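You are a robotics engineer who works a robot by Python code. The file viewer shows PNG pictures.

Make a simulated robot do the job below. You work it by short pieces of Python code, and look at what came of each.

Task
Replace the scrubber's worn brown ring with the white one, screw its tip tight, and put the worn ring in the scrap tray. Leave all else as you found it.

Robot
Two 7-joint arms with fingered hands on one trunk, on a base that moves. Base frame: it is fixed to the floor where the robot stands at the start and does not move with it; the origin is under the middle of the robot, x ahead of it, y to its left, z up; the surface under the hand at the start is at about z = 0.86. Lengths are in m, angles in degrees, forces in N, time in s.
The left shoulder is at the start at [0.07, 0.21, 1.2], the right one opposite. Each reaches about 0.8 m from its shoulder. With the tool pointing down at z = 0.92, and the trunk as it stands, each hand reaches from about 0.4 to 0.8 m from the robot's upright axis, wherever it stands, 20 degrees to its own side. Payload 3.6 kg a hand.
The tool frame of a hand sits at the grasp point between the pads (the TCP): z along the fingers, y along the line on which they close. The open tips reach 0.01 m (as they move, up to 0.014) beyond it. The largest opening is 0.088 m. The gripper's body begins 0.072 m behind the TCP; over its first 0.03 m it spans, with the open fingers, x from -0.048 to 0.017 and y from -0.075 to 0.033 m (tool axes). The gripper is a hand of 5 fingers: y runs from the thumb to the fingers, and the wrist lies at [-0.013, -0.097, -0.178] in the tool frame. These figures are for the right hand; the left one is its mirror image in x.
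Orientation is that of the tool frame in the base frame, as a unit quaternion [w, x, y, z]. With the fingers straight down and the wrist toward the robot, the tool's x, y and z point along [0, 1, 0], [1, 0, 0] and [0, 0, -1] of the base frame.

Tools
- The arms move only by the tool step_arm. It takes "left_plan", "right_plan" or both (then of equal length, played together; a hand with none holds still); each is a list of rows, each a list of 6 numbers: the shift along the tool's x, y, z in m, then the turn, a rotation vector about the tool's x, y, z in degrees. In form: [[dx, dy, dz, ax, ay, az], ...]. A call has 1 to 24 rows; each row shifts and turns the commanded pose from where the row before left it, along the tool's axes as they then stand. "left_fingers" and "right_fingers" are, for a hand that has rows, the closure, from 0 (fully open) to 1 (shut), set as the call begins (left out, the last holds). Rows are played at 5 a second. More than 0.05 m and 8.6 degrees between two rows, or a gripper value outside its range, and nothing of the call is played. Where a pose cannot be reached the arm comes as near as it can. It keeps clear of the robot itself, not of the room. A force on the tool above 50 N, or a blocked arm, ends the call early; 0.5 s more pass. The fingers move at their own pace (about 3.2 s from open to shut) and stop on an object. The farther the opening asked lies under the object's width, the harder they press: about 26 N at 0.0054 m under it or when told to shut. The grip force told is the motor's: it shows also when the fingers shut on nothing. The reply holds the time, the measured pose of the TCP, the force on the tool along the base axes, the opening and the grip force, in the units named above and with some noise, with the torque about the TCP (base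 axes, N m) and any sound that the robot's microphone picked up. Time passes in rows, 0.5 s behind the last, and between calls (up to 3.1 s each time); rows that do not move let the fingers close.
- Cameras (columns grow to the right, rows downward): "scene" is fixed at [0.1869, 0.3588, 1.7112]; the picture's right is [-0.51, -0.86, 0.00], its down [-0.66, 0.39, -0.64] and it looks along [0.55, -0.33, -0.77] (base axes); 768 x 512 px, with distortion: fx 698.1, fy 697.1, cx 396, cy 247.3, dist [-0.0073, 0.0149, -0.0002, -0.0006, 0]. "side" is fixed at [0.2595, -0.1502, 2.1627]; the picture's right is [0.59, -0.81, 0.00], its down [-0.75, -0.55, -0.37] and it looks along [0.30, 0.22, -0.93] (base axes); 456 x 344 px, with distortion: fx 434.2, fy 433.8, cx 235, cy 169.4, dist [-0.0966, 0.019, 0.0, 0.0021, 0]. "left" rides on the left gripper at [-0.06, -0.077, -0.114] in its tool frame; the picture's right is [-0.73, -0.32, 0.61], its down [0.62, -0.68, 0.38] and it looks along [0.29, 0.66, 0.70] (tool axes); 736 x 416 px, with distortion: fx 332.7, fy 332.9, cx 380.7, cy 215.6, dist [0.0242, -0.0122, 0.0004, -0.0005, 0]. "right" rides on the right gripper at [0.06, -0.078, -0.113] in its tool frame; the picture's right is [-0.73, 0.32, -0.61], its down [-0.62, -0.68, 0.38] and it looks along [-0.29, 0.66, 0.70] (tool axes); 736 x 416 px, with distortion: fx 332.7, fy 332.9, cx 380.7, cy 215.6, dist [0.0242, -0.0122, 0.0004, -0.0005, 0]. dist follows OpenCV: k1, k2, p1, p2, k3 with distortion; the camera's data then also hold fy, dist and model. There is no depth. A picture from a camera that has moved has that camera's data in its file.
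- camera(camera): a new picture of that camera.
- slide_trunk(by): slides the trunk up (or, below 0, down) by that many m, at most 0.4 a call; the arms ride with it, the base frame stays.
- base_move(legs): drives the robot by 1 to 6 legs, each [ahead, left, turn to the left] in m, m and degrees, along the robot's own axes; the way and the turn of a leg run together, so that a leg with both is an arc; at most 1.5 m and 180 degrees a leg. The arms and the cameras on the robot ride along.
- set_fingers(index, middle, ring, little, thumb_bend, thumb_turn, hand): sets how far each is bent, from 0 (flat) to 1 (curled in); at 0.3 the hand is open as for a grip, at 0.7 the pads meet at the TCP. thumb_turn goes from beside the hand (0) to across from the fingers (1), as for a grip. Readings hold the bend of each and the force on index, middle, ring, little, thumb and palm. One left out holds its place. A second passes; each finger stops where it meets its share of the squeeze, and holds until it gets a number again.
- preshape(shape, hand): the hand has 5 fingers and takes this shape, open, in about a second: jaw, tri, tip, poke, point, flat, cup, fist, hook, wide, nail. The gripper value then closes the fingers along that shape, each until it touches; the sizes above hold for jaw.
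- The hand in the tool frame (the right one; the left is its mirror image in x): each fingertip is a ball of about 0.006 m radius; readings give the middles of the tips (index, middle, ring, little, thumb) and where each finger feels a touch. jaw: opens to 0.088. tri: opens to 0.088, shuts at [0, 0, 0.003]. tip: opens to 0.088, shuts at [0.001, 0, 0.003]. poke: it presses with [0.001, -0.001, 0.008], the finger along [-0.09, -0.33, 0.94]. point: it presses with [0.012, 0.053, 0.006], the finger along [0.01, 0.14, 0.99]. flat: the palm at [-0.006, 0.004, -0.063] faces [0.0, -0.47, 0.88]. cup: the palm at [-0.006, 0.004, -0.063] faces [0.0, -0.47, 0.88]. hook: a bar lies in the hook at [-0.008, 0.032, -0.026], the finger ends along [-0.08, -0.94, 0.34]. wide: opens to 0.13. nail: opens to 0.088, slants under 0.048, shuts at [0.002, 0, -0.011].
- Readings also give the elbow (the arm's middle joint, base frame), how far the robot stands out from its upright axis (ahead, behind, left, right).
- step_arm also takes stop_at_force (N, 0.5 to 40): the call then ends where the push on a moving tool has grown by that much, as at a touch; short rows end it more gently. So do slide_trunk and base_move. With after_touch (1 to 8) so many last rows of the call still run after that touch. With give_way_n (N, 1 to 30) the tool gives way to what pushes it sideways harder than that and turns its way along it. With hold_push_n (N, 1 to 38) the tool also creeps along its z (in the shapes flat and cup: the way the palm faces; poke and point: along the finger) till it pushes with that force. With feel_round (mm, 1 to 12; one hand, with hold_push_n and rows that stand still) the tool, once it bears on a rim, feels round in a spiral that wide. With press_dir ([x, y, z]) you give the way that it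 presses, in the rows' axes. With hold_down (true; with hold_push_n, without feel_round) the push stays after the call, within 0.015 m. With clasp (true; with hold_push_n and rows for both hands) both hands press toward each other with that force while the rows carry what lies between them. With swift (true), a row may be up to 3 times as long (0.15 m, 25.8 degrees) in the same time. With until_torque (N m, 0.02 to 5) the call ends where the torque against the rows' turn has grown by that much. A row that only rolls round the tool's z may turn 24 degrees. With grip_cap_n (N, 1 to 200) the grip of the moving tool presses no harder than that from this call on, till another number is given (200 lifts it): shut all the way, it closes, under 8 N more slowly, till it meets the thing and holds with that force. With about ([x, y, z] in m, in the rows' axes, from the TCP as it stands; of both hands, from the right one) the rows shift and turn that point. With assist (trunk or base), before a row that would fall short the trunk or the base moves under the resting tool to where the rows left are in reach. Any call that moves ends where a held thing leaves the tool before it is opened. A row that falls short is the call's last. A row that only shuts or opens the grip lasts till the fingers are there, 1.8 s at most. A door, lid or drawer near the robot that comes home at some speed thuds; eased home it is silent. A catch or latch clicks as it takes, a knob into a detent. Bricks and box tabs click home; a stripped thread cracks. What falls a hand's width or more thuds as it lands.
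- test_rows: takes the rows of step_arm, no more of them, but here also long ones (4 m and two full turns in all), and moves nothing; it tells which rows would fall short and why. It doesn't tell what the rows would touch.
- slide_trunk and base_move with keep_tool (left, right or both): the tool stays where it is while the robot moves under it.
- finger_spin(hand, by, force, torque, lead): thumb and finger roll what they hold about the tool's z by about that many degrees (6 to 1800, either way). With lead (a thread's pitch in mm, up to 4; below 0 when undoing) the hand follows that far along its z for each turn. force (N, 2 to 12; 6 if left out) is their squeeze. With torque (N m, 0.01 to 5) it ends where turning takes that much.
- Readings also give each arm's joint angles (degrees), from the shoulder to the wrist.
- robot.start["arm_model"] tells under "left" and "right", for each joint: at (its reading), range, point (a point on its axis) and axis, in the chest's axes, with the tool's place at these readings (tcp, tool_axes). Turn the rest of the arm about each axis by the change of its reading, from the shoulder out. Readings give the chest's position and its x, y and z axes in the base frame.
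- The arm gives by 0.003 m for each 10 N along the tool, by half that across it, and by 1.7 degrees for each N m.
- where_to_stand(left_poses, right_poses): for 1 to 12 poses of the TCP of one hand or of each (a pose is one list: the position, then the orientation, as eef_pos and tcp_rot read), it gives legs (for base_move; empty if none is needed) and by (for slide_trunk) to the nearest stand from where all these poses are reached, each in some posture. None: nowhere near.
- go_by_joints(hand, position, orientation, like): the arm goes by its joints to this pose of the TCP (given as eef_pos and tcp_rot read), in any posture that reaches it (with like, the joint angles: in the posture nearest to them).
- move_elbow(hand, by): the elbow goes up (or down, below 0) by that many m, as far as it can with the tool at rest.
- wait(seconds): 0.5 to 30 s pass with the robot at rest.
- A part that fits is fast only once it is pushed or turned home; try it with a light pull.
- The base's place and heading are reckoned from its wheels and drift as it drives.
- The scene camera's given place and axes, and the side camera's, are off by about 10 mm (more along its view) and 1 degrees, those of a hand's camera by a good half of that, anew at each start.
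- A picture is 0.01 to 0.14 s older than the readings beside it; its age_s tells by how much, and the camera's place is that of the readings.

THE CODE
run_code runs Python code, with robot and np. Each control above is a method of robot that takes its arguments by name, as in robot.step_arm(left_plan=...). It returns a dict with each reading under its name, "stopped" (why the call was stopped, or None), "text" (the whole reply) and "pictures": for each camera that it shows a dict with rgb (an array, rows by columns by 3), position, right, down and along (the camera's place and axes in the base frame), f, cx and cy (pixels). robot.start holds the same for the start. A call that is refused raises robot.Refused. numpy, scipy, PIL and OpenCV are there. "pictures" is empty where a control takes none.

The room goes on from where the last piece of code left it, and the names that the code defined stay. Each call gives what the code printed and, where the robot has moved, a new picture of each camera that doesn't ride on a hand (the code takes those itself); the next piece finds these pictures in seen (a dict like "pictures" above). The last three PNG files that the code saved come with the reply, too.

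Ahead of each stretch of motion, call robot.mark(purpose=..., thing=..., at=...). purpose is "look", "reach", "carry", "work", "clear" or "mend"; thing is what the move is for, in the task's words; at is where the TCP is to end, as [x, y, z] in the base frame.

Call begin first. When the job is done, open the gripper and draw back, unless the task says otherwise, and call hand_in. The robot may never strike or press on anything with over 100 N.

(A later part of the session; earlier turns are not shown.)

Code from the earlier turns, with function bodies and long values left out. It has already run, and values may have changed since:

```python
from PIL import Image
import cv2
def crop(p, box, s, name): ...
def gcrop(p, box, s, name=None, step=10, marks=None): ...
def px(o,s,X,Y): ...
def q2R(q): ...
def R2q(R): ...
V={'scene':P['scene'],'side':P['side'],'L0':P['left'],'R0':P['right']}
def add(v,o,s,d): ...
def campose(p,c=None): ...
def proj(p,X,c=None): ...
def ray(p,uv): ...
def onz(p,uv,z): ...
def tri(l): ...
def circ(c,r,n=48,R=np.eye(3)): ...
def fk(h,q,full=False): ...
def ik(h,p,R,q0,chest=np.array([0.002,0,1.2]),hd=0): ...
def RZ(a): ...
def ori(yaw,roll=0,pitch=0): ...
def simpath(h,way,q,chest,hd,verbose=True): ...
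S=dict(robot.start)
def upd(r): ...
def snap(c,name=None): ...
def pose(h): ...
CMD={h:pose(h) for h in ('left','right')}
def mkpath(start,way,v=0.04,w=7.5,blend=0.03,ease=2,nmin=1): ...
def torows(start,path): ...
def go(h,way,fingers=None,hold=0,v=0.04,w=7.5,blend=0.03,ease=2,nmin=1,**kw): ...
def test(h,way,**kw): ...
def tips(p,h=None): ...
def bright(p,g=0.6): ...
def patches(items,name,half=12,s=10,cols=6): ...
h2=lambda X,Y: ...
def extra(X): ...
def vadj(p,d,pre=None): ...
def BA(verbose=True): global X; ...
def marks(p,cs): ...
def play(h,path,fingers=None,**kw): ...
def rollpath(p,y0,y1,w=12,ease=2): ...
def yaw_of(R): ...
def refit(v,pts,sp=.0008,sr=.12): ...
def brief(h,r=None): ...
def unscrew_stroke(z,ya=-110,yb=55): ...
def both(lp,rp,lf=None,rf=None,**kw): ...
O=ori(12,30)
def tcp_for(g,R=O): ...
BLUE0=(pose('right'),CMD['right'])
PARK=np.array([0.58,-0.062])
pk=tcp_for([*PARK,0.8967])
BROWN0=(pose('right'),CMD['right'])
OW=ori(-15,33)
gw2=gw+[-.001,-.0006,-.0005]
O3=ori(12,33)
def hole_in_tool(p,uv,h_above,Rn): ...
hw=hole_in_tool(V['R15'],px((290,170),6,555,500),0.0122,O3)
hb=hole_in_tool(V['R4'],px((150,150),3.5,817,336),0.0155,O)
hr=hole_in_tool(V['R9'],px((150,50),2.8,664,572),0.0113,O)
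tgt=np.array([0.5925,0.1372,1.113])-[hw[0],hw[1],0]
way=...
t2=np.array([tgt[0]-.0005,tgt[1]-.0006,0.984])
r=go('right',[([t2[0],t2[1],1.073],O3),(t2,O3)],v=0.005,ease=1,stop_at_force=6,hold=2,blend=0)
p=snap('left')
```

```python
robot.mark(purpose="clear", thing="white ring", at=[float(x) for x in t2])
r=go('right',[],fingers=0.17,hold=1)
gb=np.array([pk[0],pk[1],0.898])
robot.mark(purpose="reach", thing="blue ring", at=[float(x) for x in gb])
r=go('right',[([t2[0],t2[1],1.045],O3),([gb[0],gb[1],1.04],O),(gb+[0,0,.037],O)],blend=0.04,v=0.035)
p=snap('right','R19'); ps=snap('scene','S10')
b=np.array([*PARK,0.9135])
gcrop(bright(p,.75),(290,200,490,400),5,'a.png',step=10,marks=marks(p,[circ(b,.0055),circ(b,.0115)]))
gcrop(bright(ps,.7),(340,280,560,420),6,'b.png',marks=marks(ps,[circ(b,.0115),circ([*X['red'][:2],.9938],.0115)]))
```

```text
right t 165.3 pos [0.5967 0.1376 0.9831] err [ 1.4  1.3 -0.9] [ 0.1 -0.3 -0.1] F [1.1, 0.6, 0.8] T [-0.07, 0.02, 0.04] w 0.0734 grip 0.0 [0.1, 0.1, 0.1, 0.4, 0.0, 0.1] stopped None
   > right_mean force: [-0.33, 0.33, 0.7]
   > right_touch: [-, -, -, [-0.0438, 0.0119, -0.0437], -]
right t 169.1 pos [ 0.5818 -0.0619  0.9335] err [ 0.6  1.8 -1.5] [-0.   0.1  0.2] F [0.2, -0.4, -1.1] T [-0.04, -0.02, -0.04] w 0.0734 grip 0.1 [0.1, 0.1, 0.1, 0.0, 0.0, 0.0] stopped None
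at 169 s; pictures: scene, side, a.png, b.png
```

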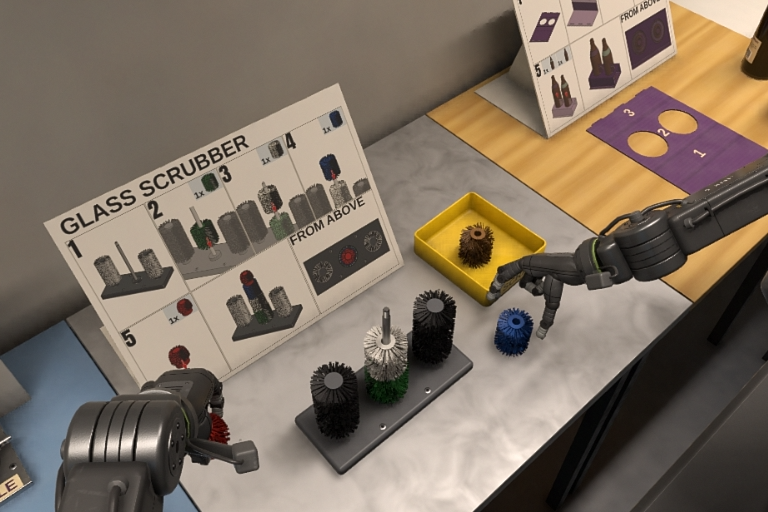

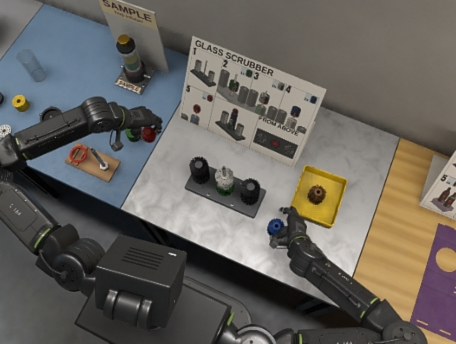

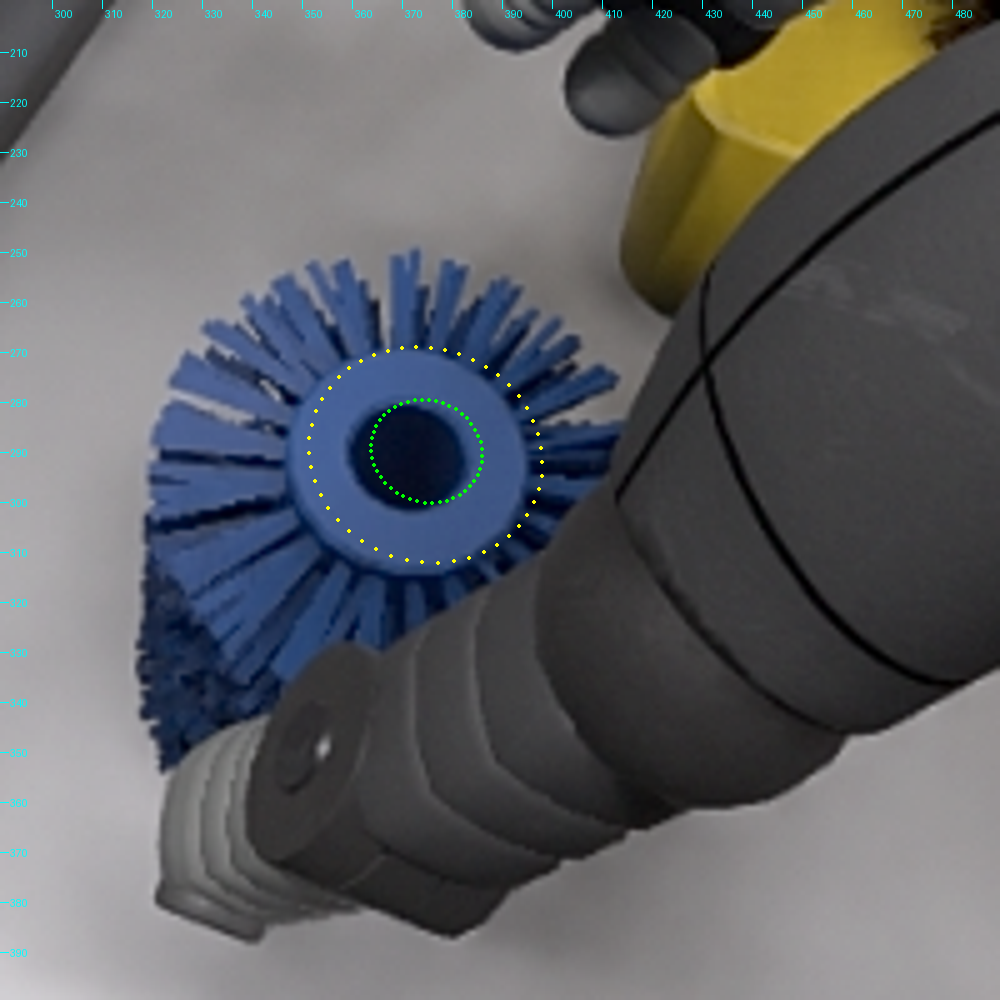

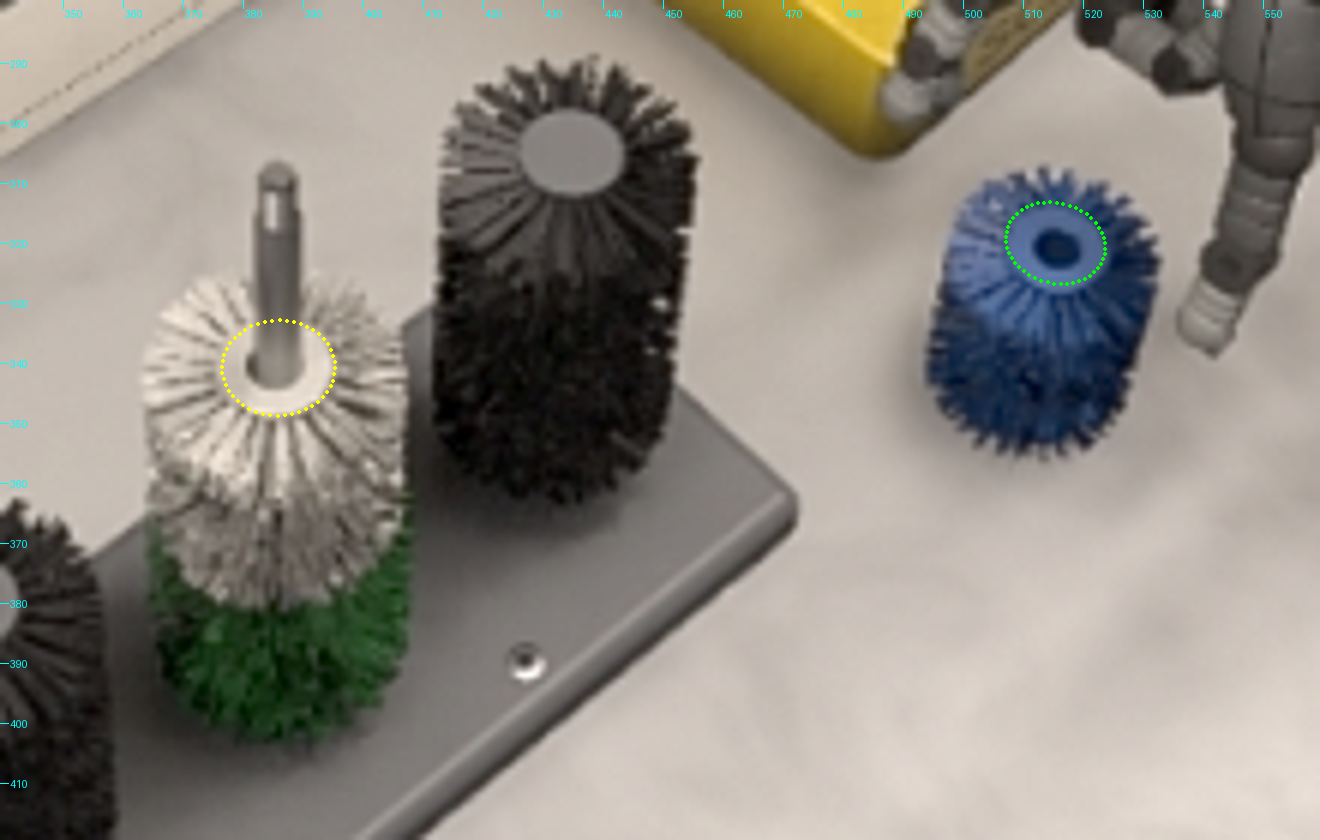

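```python
r=go('right',[(gb,O)],v=0.012)
snap('right','R20')
r=go('right',[],fingers=1.0,hold=3,grip_cap_n=16)
BLUE1=(pose('right'),CMD['right'])
p=snap('right','R21')
def dark_hole(p,guess,rad=20):
    im=p['rgb'].astype(float)[:,:,2]; x,y=int(guess[0]),int(guess[1])
    sub=im[y-rad:y+rad+1,x-rad:x+rad+1]; th=(np.percentile(sub,10)+np.percentile(sub,80))/2
    n,lab,st,ce=cv2.connectedComponentsWithStats((sub<th).astype('uint8'))
    i=1+np.argmax(st[1:,4]); return ce[i]+[x-rad,y-rad],st[i]
uv,st=dark_hole(p,(382,246)); print(uv,st,dark_hole(V['R20'],(380,244)),dark_hole(V['R5'],(382,246)))
hb2=hole_in_tool(p,uv,0.9128-BLUE1[0][0][2],O); print(hb2)
gcrop(bright(p,.75),(290,170,490,370),5,'a.png',step=10,marks=[uv])
if 0.035<S['right_gripper_width']<0.048 and np.hypot(hb2[0]+.003,hb2[1])<0.003:
    tb=np.array([0.5923-hb2[0],0.1370-hb2[1],1.110])
    robot.mark(purpose="carry", thing="blue ring", at=[float(tb[0]),float(tb[1]),1.033])
    r=go('right',[(gb+[0,0,.12],O),([0.585,0.0,1.13],O),([tb[0],tb[1],1.132],O),(tb,O)],v=0.035,blend=0.05,hold=2)
    p=snap('right','R22'); print(dark_hole(p,(382,246)))
    axp=np.array([[*X['red'][:2],z] for z in np.arange(1.0,1.14,.005)])
    p=snap('scene','S11'); gcrop(bright(p,.7),(345,240,435,340),12,'b.png',marks=marks(p,[axp]))
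    p=snap('side','D3'); gcrop(bright(p,.7),(195,135,255,195),14,'c.png',marks=marks(p,[axp]))
```

```text
right t 170.6 pos [ 0.582  -0.0616  0.8982] err [0.8 2.1 0.2] [-0.   0.1  0.2] F [0.5, -0.2, 0.5] T [0.05, 0.03, -0.03] w 0.0734 grip 0.0 [0.0, 0.1, 0.0, 0.1, 0.1, 0.0] stopped None
right t 172.9 pos [ 0.5819 -0.0615  0.8981] err [0.7 2.2 0.1] [-0.   0.1  0.2] F [0.5, -0.6, -0.8] T [0.01, 0.03, -0.04] w 0.0396 grip 16.1 [8.0, 7.5, 0.1, 0.0, 15.1, 0.1] stopped None
   > right_mean force: [-0.13, -0.21, 0.06]
   > right_touch: [[0.0076, 0.0216, 0.0028], [-0.0071, 0.0217, 0.004], -, -, [0.0009, -0.0258, 0.003]]
[384.6434 248.5969] [  9  11  28  24 516] (array([384.4477, 249.1617]), array([ 11,  14,  28,  23, 507], dtype=int32)) (array([383.4632, 245.7694]), array([  8,   8,  28,  24, 516], dtype=int32))
[-0.0032 -0.0004  0.0147]
right t 177.0 pos [0.5956 0.1389 1.1096] err [ 0.1  1.5 -0.4] [-0.   0.1  0.2] F [0.0, 0.1, -1.2] T [-0.02, 0.0, 0.03] w 0.0395 grip 16.0 [8.4, 8.2, 0.1, 0.0, 15.7, 0.1] stopped None
   > right_mean force: [0.2, -0.14, -0.42]
   > right_touch: [[0.0058, 0.0225, 0.0028], [-0.007, 0.0224, 0.0041], -, -, [0.0007, -0.0266, 0.0024]]
(array([385.4425, 247.6647]), array([ 10,  10,  28,  24, 513], dtype=int32))
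at 177 s; pictures: scene, side, a.png, b.png, c.png
```

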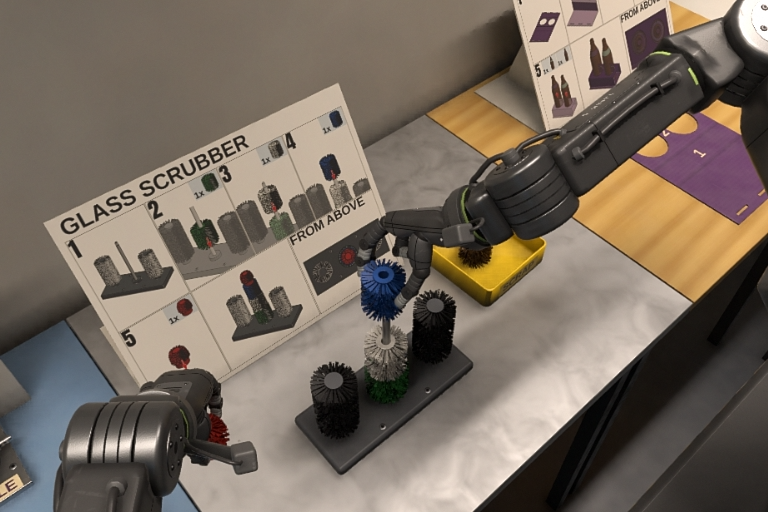

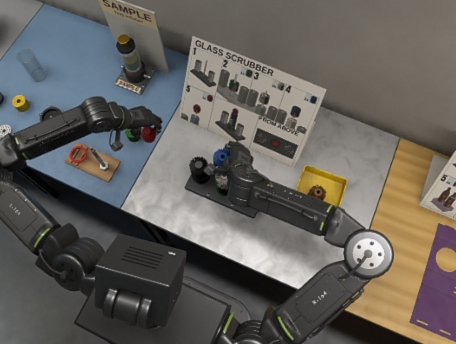

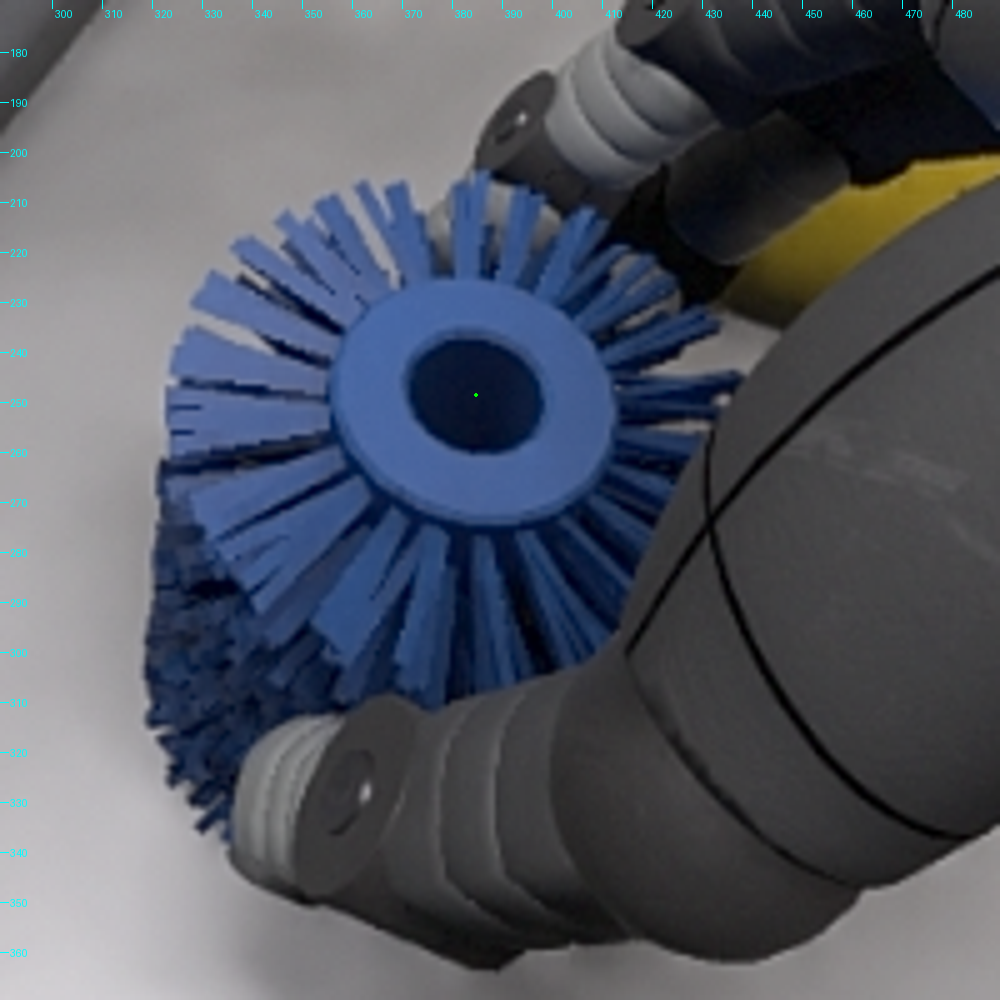

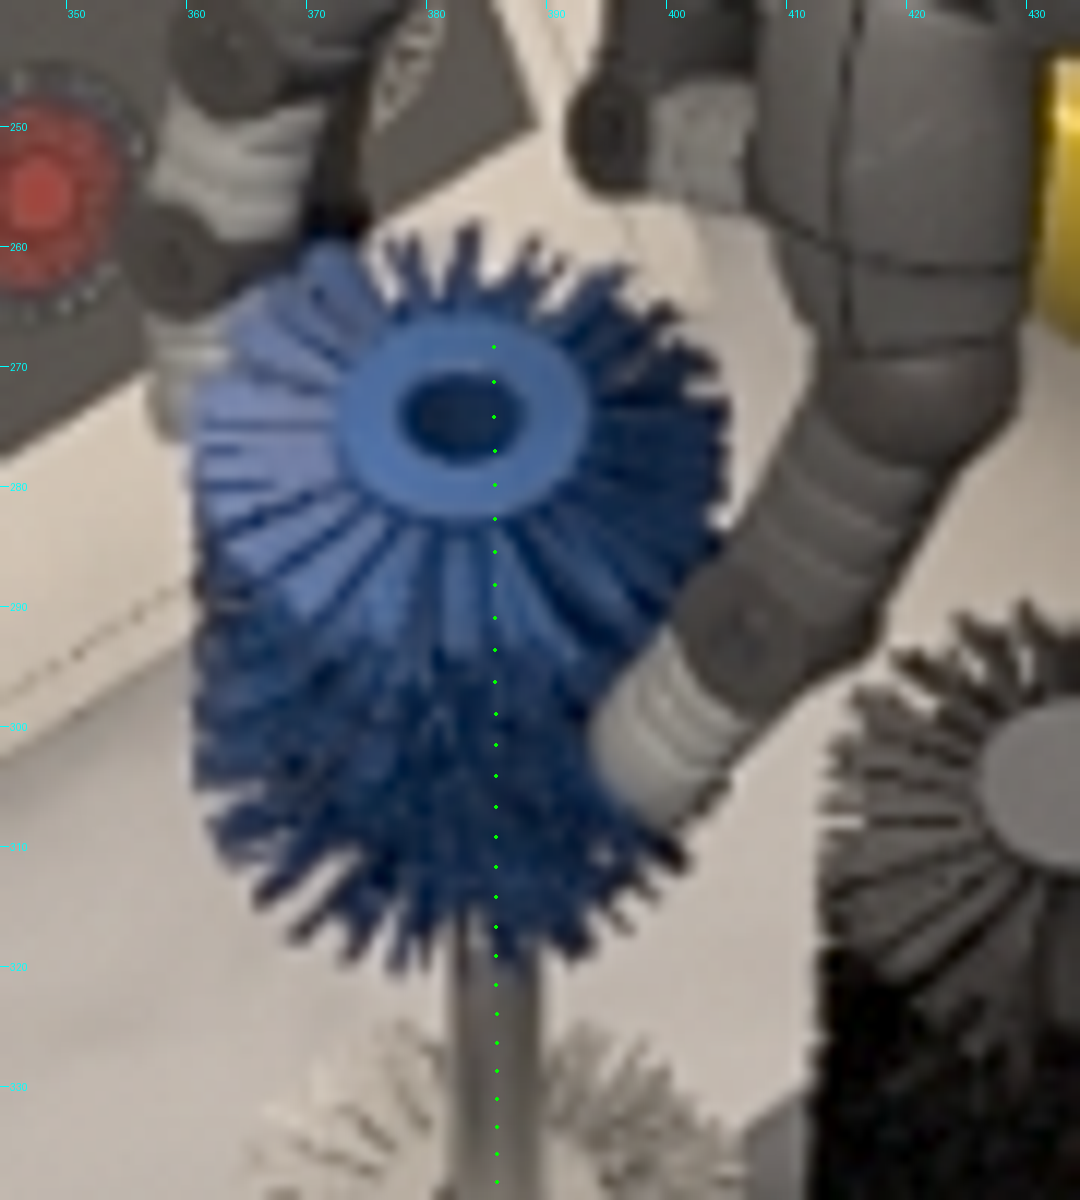

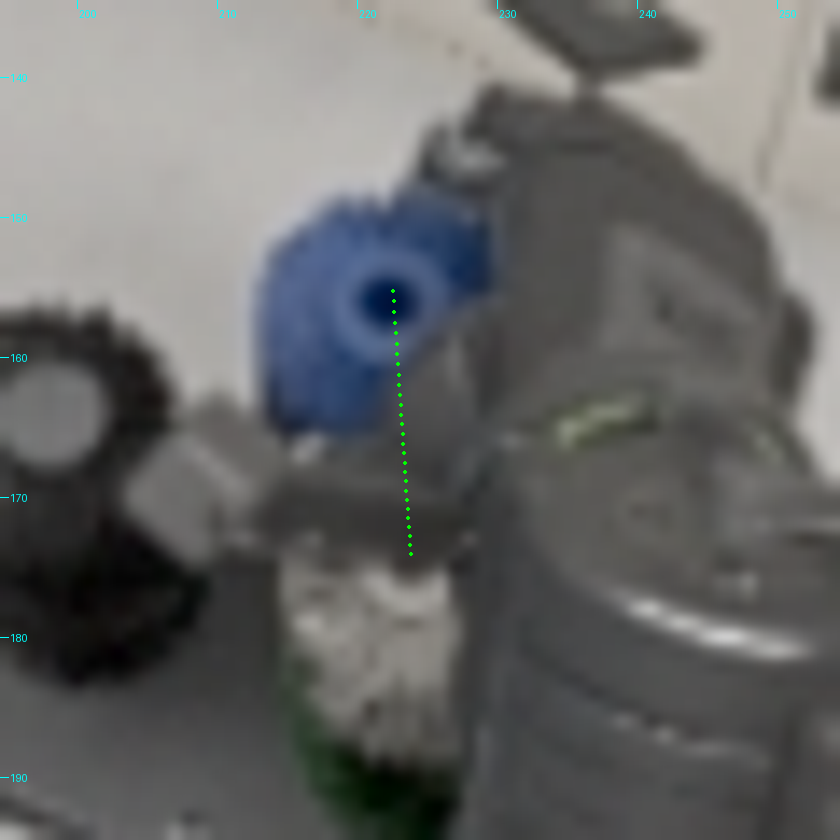

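```python
Hb=tri([(V['S11'],px((345,240),12,462,417)),(V['D3'],px((195,135),14,388,300))])
Hw=tri([(V['S9'],px((345,240),12,493,417)),(V['D2'],px((195,135),14,394,317))])
print(Hb,Hw,X['red'])
d=(X['red'][:2]+Hw[:2])/2-Hb[:2]; print(d)
tb2=tb[:2]+d*0.9
r=go('right',[([*tb2,1.107],O),([*tb2,1.08],O)],v=0.003,ease=1,blend=0,stop_at_force=4,hold=3)
p=snap('right','R23'); print(dark_hole(p,(382,246)))
p=snap('scene','S12'); gcrop(bright(p,.7),(345,260,435,360),12,'b.png',marks=marks(p,[axp]))
```

```text
[0.594  0.1397 1.1249] [0.5924 0.1371 1.1247] [0.5927 0.1372 1.0913]
[-0.0015 -0.0026]
right t 180.3 pos [0.5941 0.1366 1.0806] err [-0.   1.5  0.6] [-0.   0.2 -0. ] F [1.6, -0.5, 0.4] T [0.01, -0.03, 0.0] w 0.0385 grip 15.6 [8.1, 7.8, 0.1, 0.1, 14.7, 0.1] stopped None
   > right_mean force: [0.78, -0.22, -0.27]
   > right_touch: [[0.0063, 0.0223, 0.0029], [-0.0055, 0.0218, 0.0044], -, -, [0.0012, -0.0254, 0.003]]
(array([382.8602, 247.3262]), array([  7,  10,  29,  24, 515], dtype=int32))
at 180 s; pictures: scene, side, b.png
```

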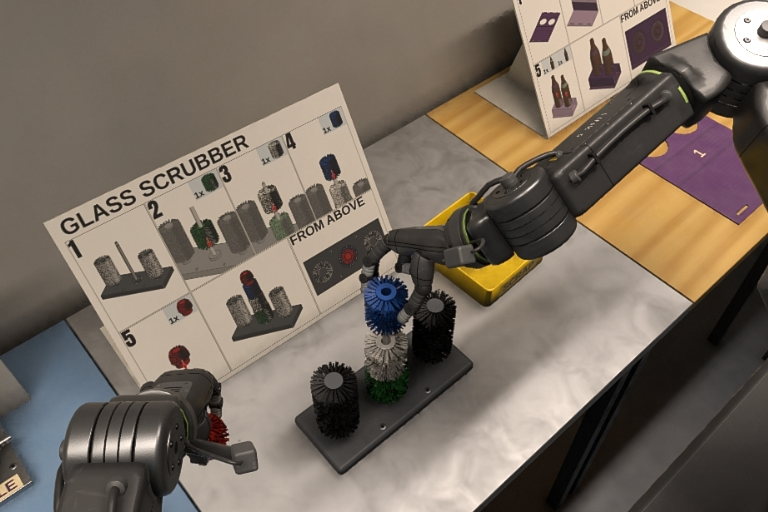

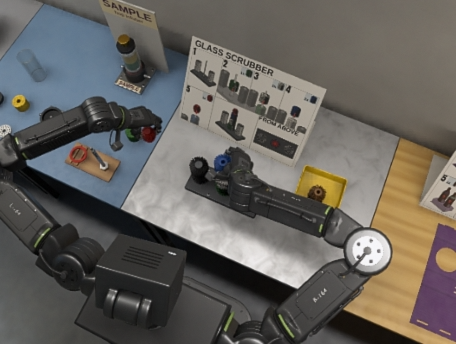

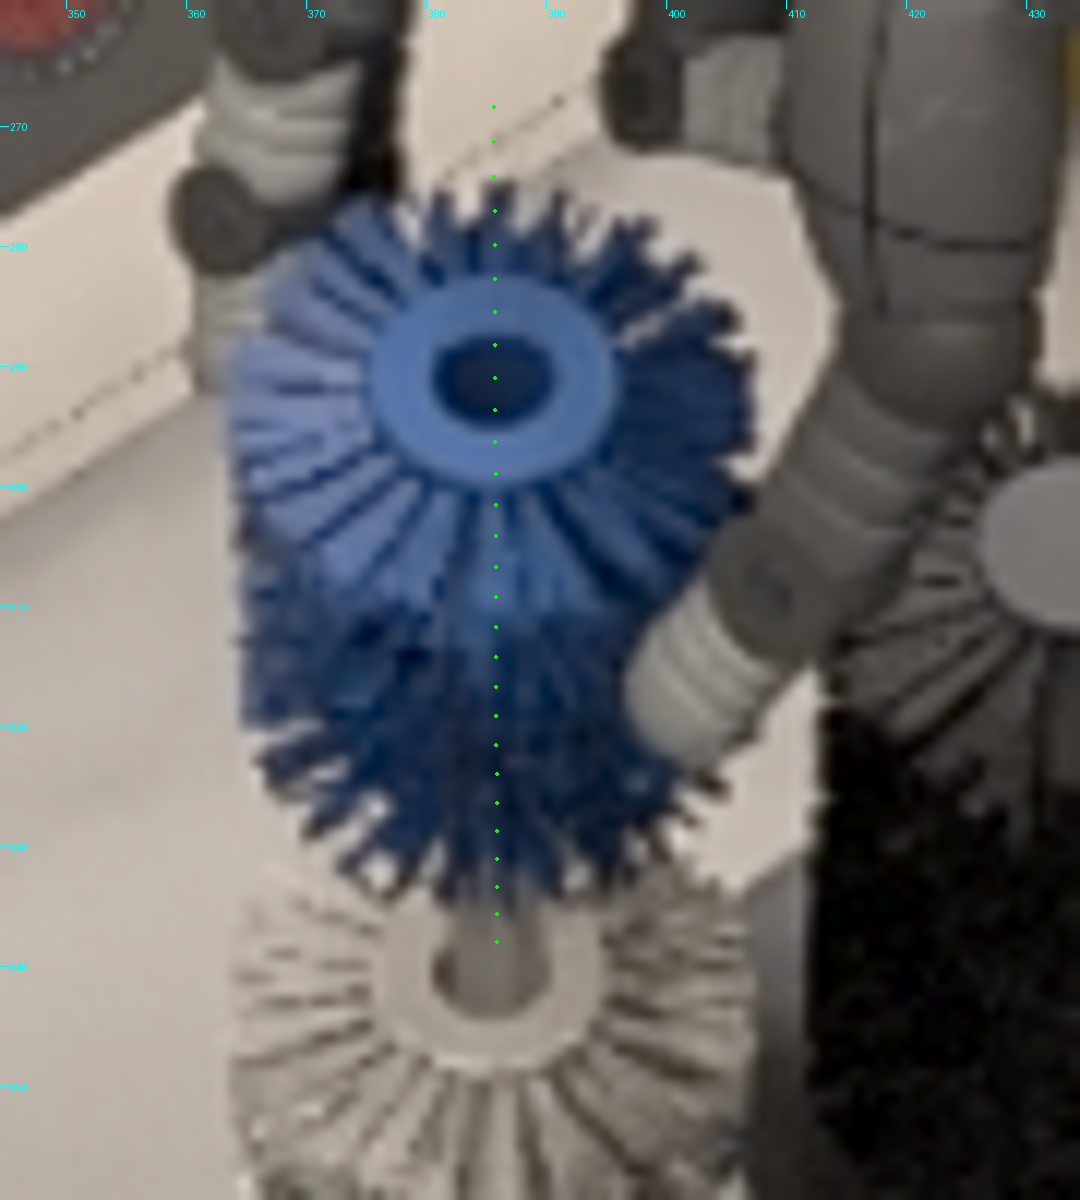

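```python
tb2=tb2+[.0003,0]
path=mkpath(CMD['right'],[([*tb2,1.038],O)],v=0.005,ease=0)+[(np.array([*tb2,z]),O) for z in (1.036,1.034,1.032,1.030)]
r=play('right',path,stop_at_force=4)
CMD['right']=(np.array([*tb2,S['right_eef_pos'][2] if r['stopped'] else 1.030]),O)
p=snap('right','R24'); gcrop(bright(p,.75),(150,150,550,416),3.5,'a.png',step=20)
```

```text
right t 183.8 pos [0.593  0.1374 1.0329] err [-1.4  2.3  2.9] [0.1 0.  0.1] F [1.2, -0.8, 0.9] T [-0.02, -0.01, 0.01] w 0.0384 grip 16.3 [8.4, 8.9, 0.0, 0.0, 15.8, 0.1] stopped stopped in row 13 (right hand): the force on the tool changed by as much as was asked; the commanded pose now lies on the row's line, as far along as the tool got
   > right_touch: [[0.007, 0.0221, 0.0025], [-0.007, 0.0229, 0.004], -, -, [0.0007, -0.0258, 0.0031]]
   > stopped in row 13 (right hand): the force on the tool changed by as much as was asked; the commanded pose now lies on the row's line, as far along as the tool got
at 184 s; pictures: scene, side, a.png
```

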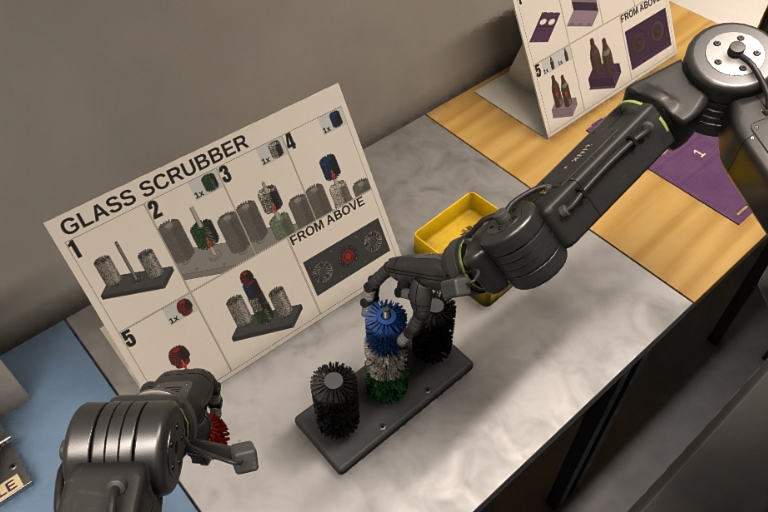

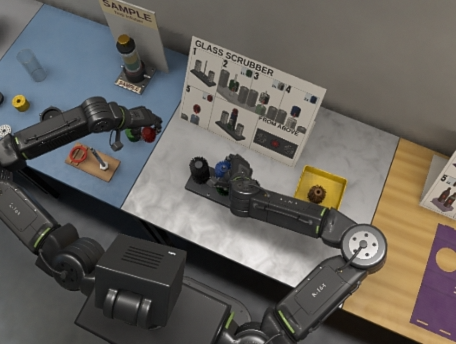

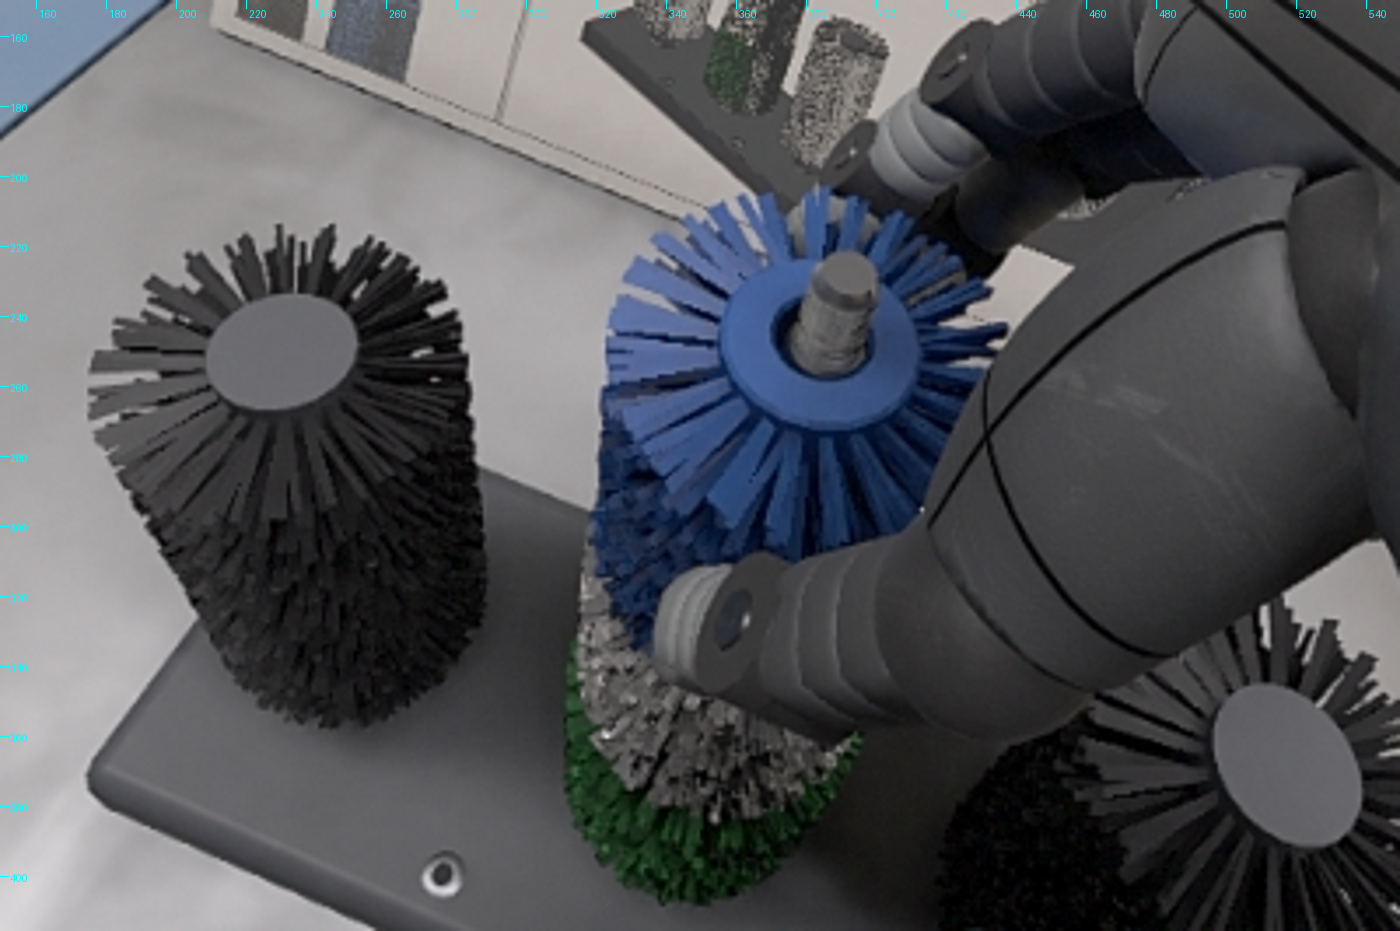

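```python
def fakecam(h,p,R):
    ref=V['R24'] if h=='right' else V['L9']; s=ref['S']; pr=np.array(s[h+'_eef_pos']); Rr=q2R(s[h+'_tcp_rot'])
    q=dict(ref); q['position']=np.array(p)+R@Rr.T@(ref['position']-pr)
    for k in('right','down','along'): q[k]=R@Rr.T@ref[k]
    return q
best=None
for yaw in (30,35,40,45,50):
    uv=proj(fakecam('right',[0.62,-0.13,1.09],ori(yaw,30)),X['red']+[0,0,.02]); print(yaw,uv)
    if best is None and uv[0]>40 and uv[1]>15: best=yaw
best=best or 45
robot.mark(purpose="clear", thing="blue ring", at=[0.62,-0.13,1.09])
r=go('right',[],fingers=0.17,hold=1)
rp=mkpath(CMD['right'],[([*tb2,1.09],O),([0.62,-0.13,1.09],ori(best,30))],v=0.04,blend=0.025)
lp=[CMD['left']]*6+mkpath(CMD['left'],[([0.58,0.22,1.12],ori(28)),([0.594,0.1383,1.12],ori(55)),([0.594,0.1383,1.103],ori(55))],blend=0.03)
lp+=[lp[-1]]; print(len(lp),len(rp))
robot.mark(purpose="carry", thing="scrubber's tip", at=[0.594,0.138,1.085])
r=both(lp,rp)
p=snap('left','L11'); gcrop(bright(p),(250,130,736,416),3,'left.png',step=20,marks=marks(p,[np.array(list(X.values()))]))
p=snap('right','R25'); gcrop(bright(p,.75),(0,0,736,416),2,'right.png',step=20,marks=marks(p,[axp]))
```

```text
30 [ 99.7492 -13.3194]
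35 [137.9339 -16.2278]
40 [173.5137 -17.7191]
45 [206.8547 -18.0322]
50 [238.2913 -17.3415]
right t 185.6 pos [0.5925 0.1379 1.0327] err [-1.9  2.8 -0.2] [0.1 0.  0.1] F [0.4, 0.2, -0.1] T [0.0, -0.04, 0.01] w 0.0748 grip 0.1 [0.1, 0.0, 0.0, 0.0, 0.0, 0.0] stopped None
   > right_mean force: [0.58, -0.16, 0.38]
21 11
every row is in reach
left t 191.3 pos [0.5929 0.137  1.1032] err [-1.1 -1.3  0.2] [ 0.   0.  -0.2] F [0.3, -0.1, 0.0] T [0.0, -0.01, -0.03] w 0.0307 grip 18.0 [8.2, 9.4, 0.0, 0.0, 17.1, 0.0] stopped None
   > left_touch: [[-0.006, 0.0182, 0.0045], [0.0062, 0.0182, 0.003], -, -, [0.0002, -0.0226, 0.0019]]
right t 191.3 pos [ 0.6189 -0.1274  1.0893] err [-1.1  2.6 -0.7] [ 0.4 -0.2 -0.1] F [0.1, 0.4, -1.0] T [0.02, 0.02, 0.02] w 0.0748 grip 0.0 [0.0, 0.0, 0.0, 0.1, 0.0, 0.1] stopped None
at 191 s; pictures: scene, side, left.png, right.png
```

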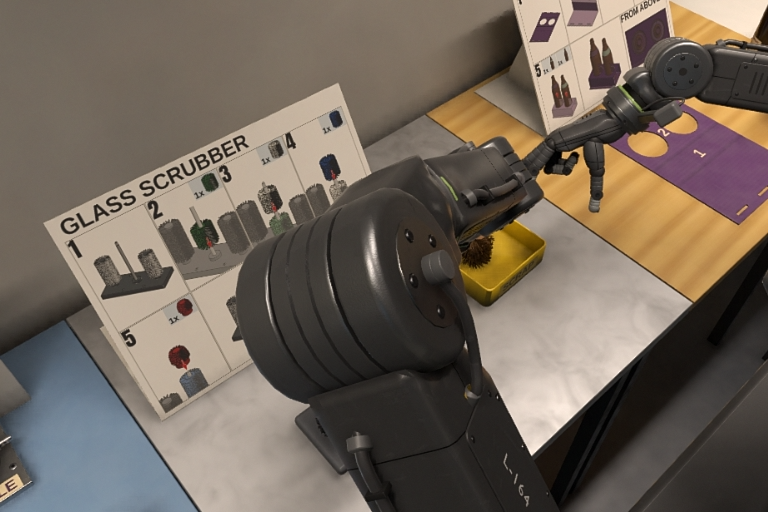

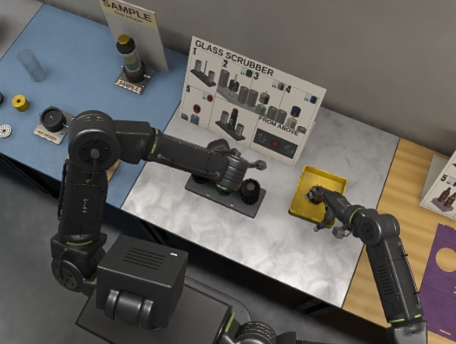

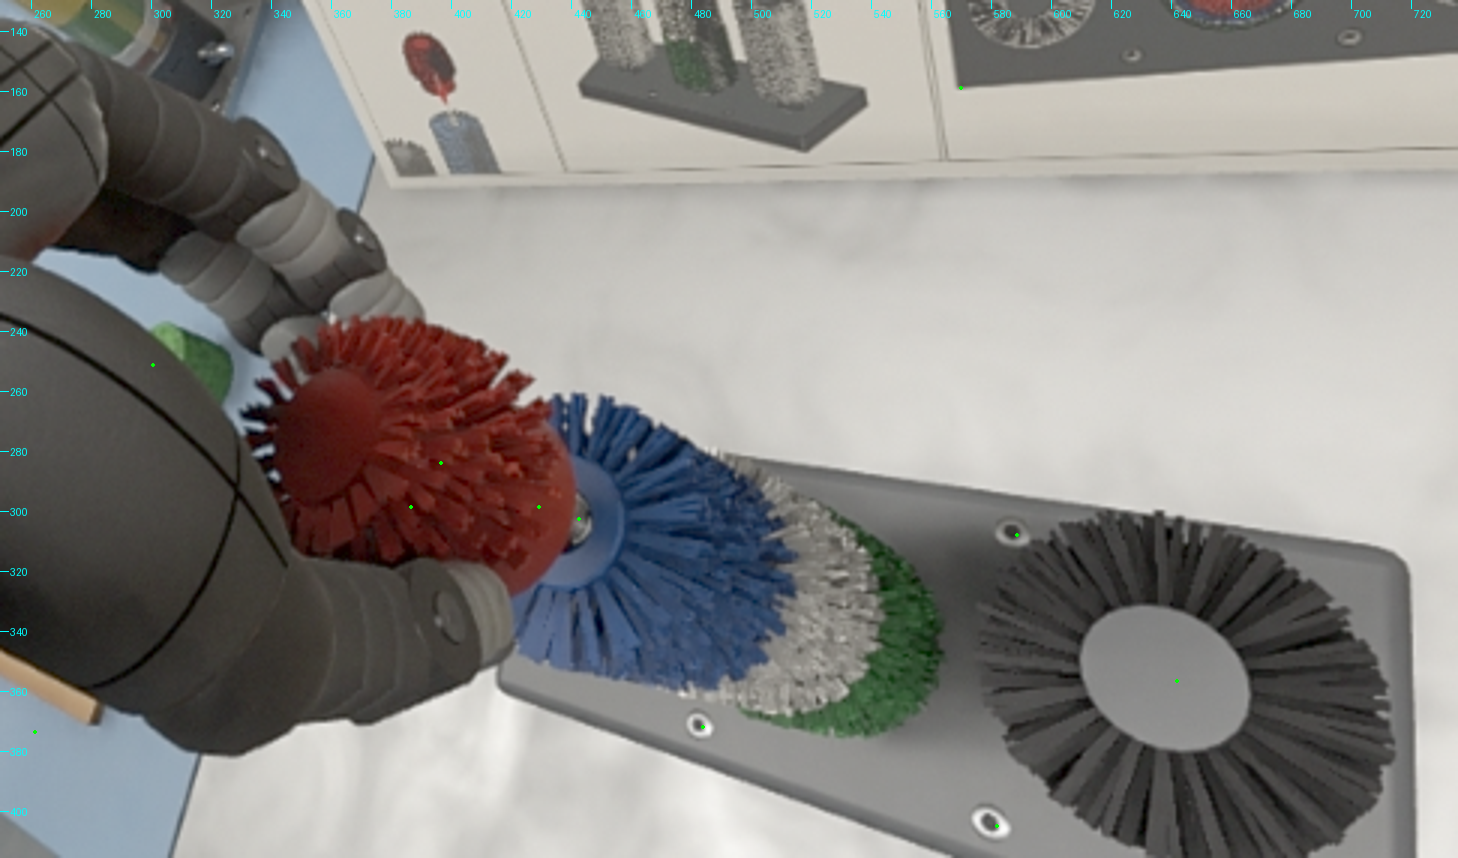

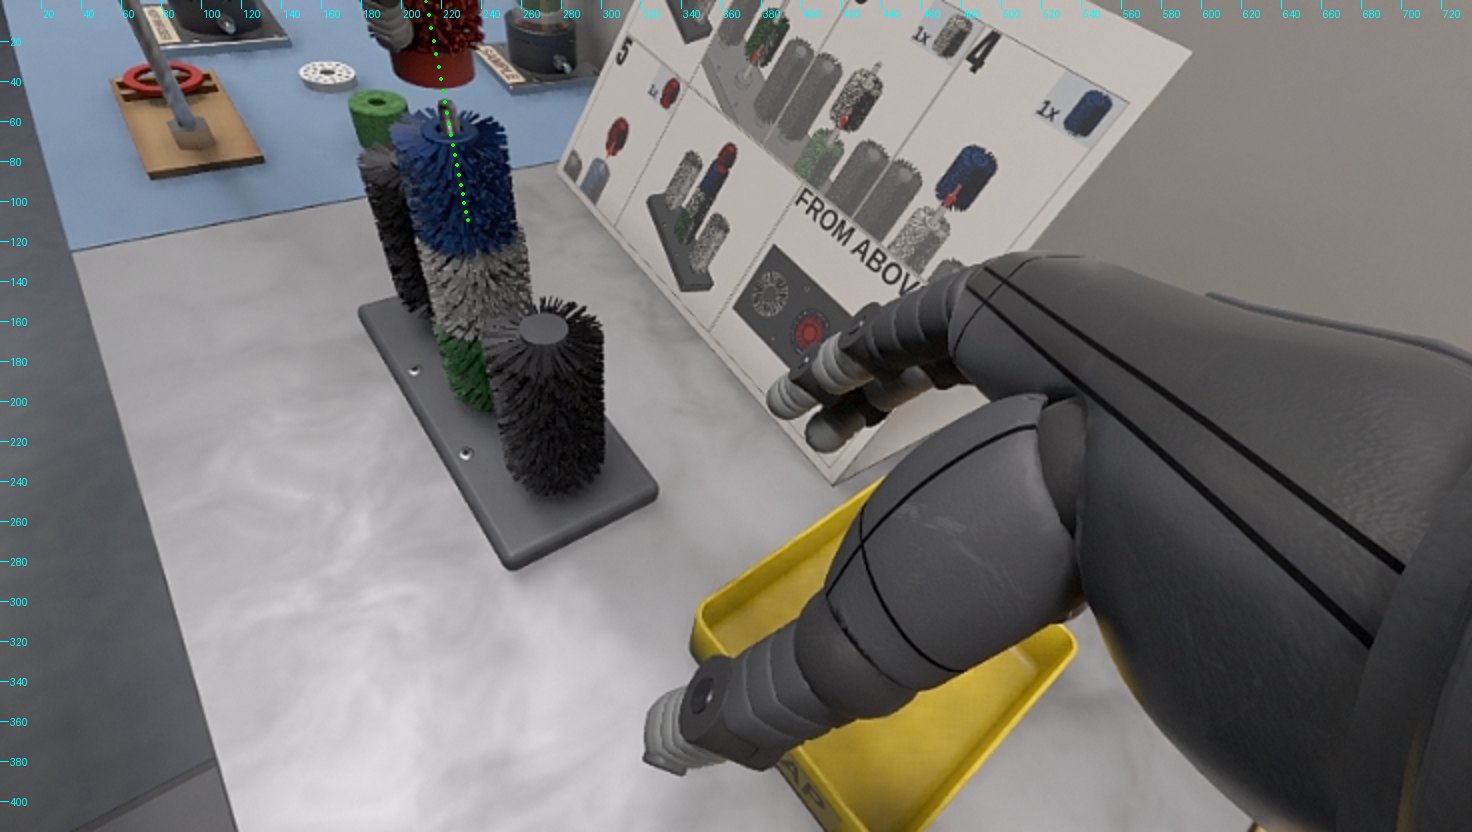

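```python
o=(250,130)
refit('L8',dict(sL=px(o,3,676,726),sR=px(o,3,979,828),bR=px(o,3,1160,671),f4=px(o,3,944,64)),sp=.0015,sr=.1)
refit('L9',dict(sL=px(o,3,710,729),sR=px(o,3,998,826),bR=px(o,3,1171,686),f4=px(o,3,962,102)),sp=.0015,sr=.1)
refit('L11',dict(sL=px(o,3,699,726),sR=px(o,3,990,823),bR=px(o,3,1165,678),f4=px(o,3,957,89)),sp=.0015,sr=.1)
for v in('L8','L9','L11'):
    t,R=campose(V[v]); s=V[v]['S']; t0,R0_=campose(vadj(V[v],np.zeros(6)))
    print(v,t+R@R0_.T@(np.array(s['left_eef_pos'])-t0))
refit('R25',dict(sL=h2(415,371),sR=h2(465.5,454),bR=h2(543,328),cTR=h2(1193,52),f1=h2(774,242),f4=h2(733,297)),sp=.0015)
p=V['R25']
gcrop(bright(p,.7),(170,0,280,90),12,'a.png',marks=marks(p,[axp,circ([*X['red'][:2],1.074],.018),circ([*X['red'][:2],1.0615],.0035)]))
out=Image.new('RGB',(1440,1200))
for i,(v,zz) in enumerate([('L8',1.0854),('L9',1.1093),('L11',1.1032)]):
    p=V[v]
    out.paste(gcrop(bright(p,.5),(325,230,445,330),6,marks=marks(p,[circ([*X['red'][:2],zz+.0135],.009),circ([*X['red'][:2],zz-.0285],.018)])),(720*(i%2),600*(i//2)))
out.save('b.png')
```

```text
L8 [ 0.3765 -0.8068  0.7408] [-0.0382 -0.0384 -0.1708] 2.9904763105429404
L9 [ 1.0879 -0.7211  0.2888] [-0.0126  0.0628 -0.01  ] 1.074003204044848
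L11 [ 0.2991 -1.5682  0.5181] [0.0064 0.0083 0.0321] 1.2884806418038919
L8 [0.594  0.1367 1.0861]
L9 [0.5943 0.1361 1.1096]
L11 [0.5931 0.1354 1.1037]
R25 [-0.6187  1.794   2.6107] [-0.2613  0.1639 -0.2162] 120.04198535480188
at 191 s; pictures: a.png, b.png
```

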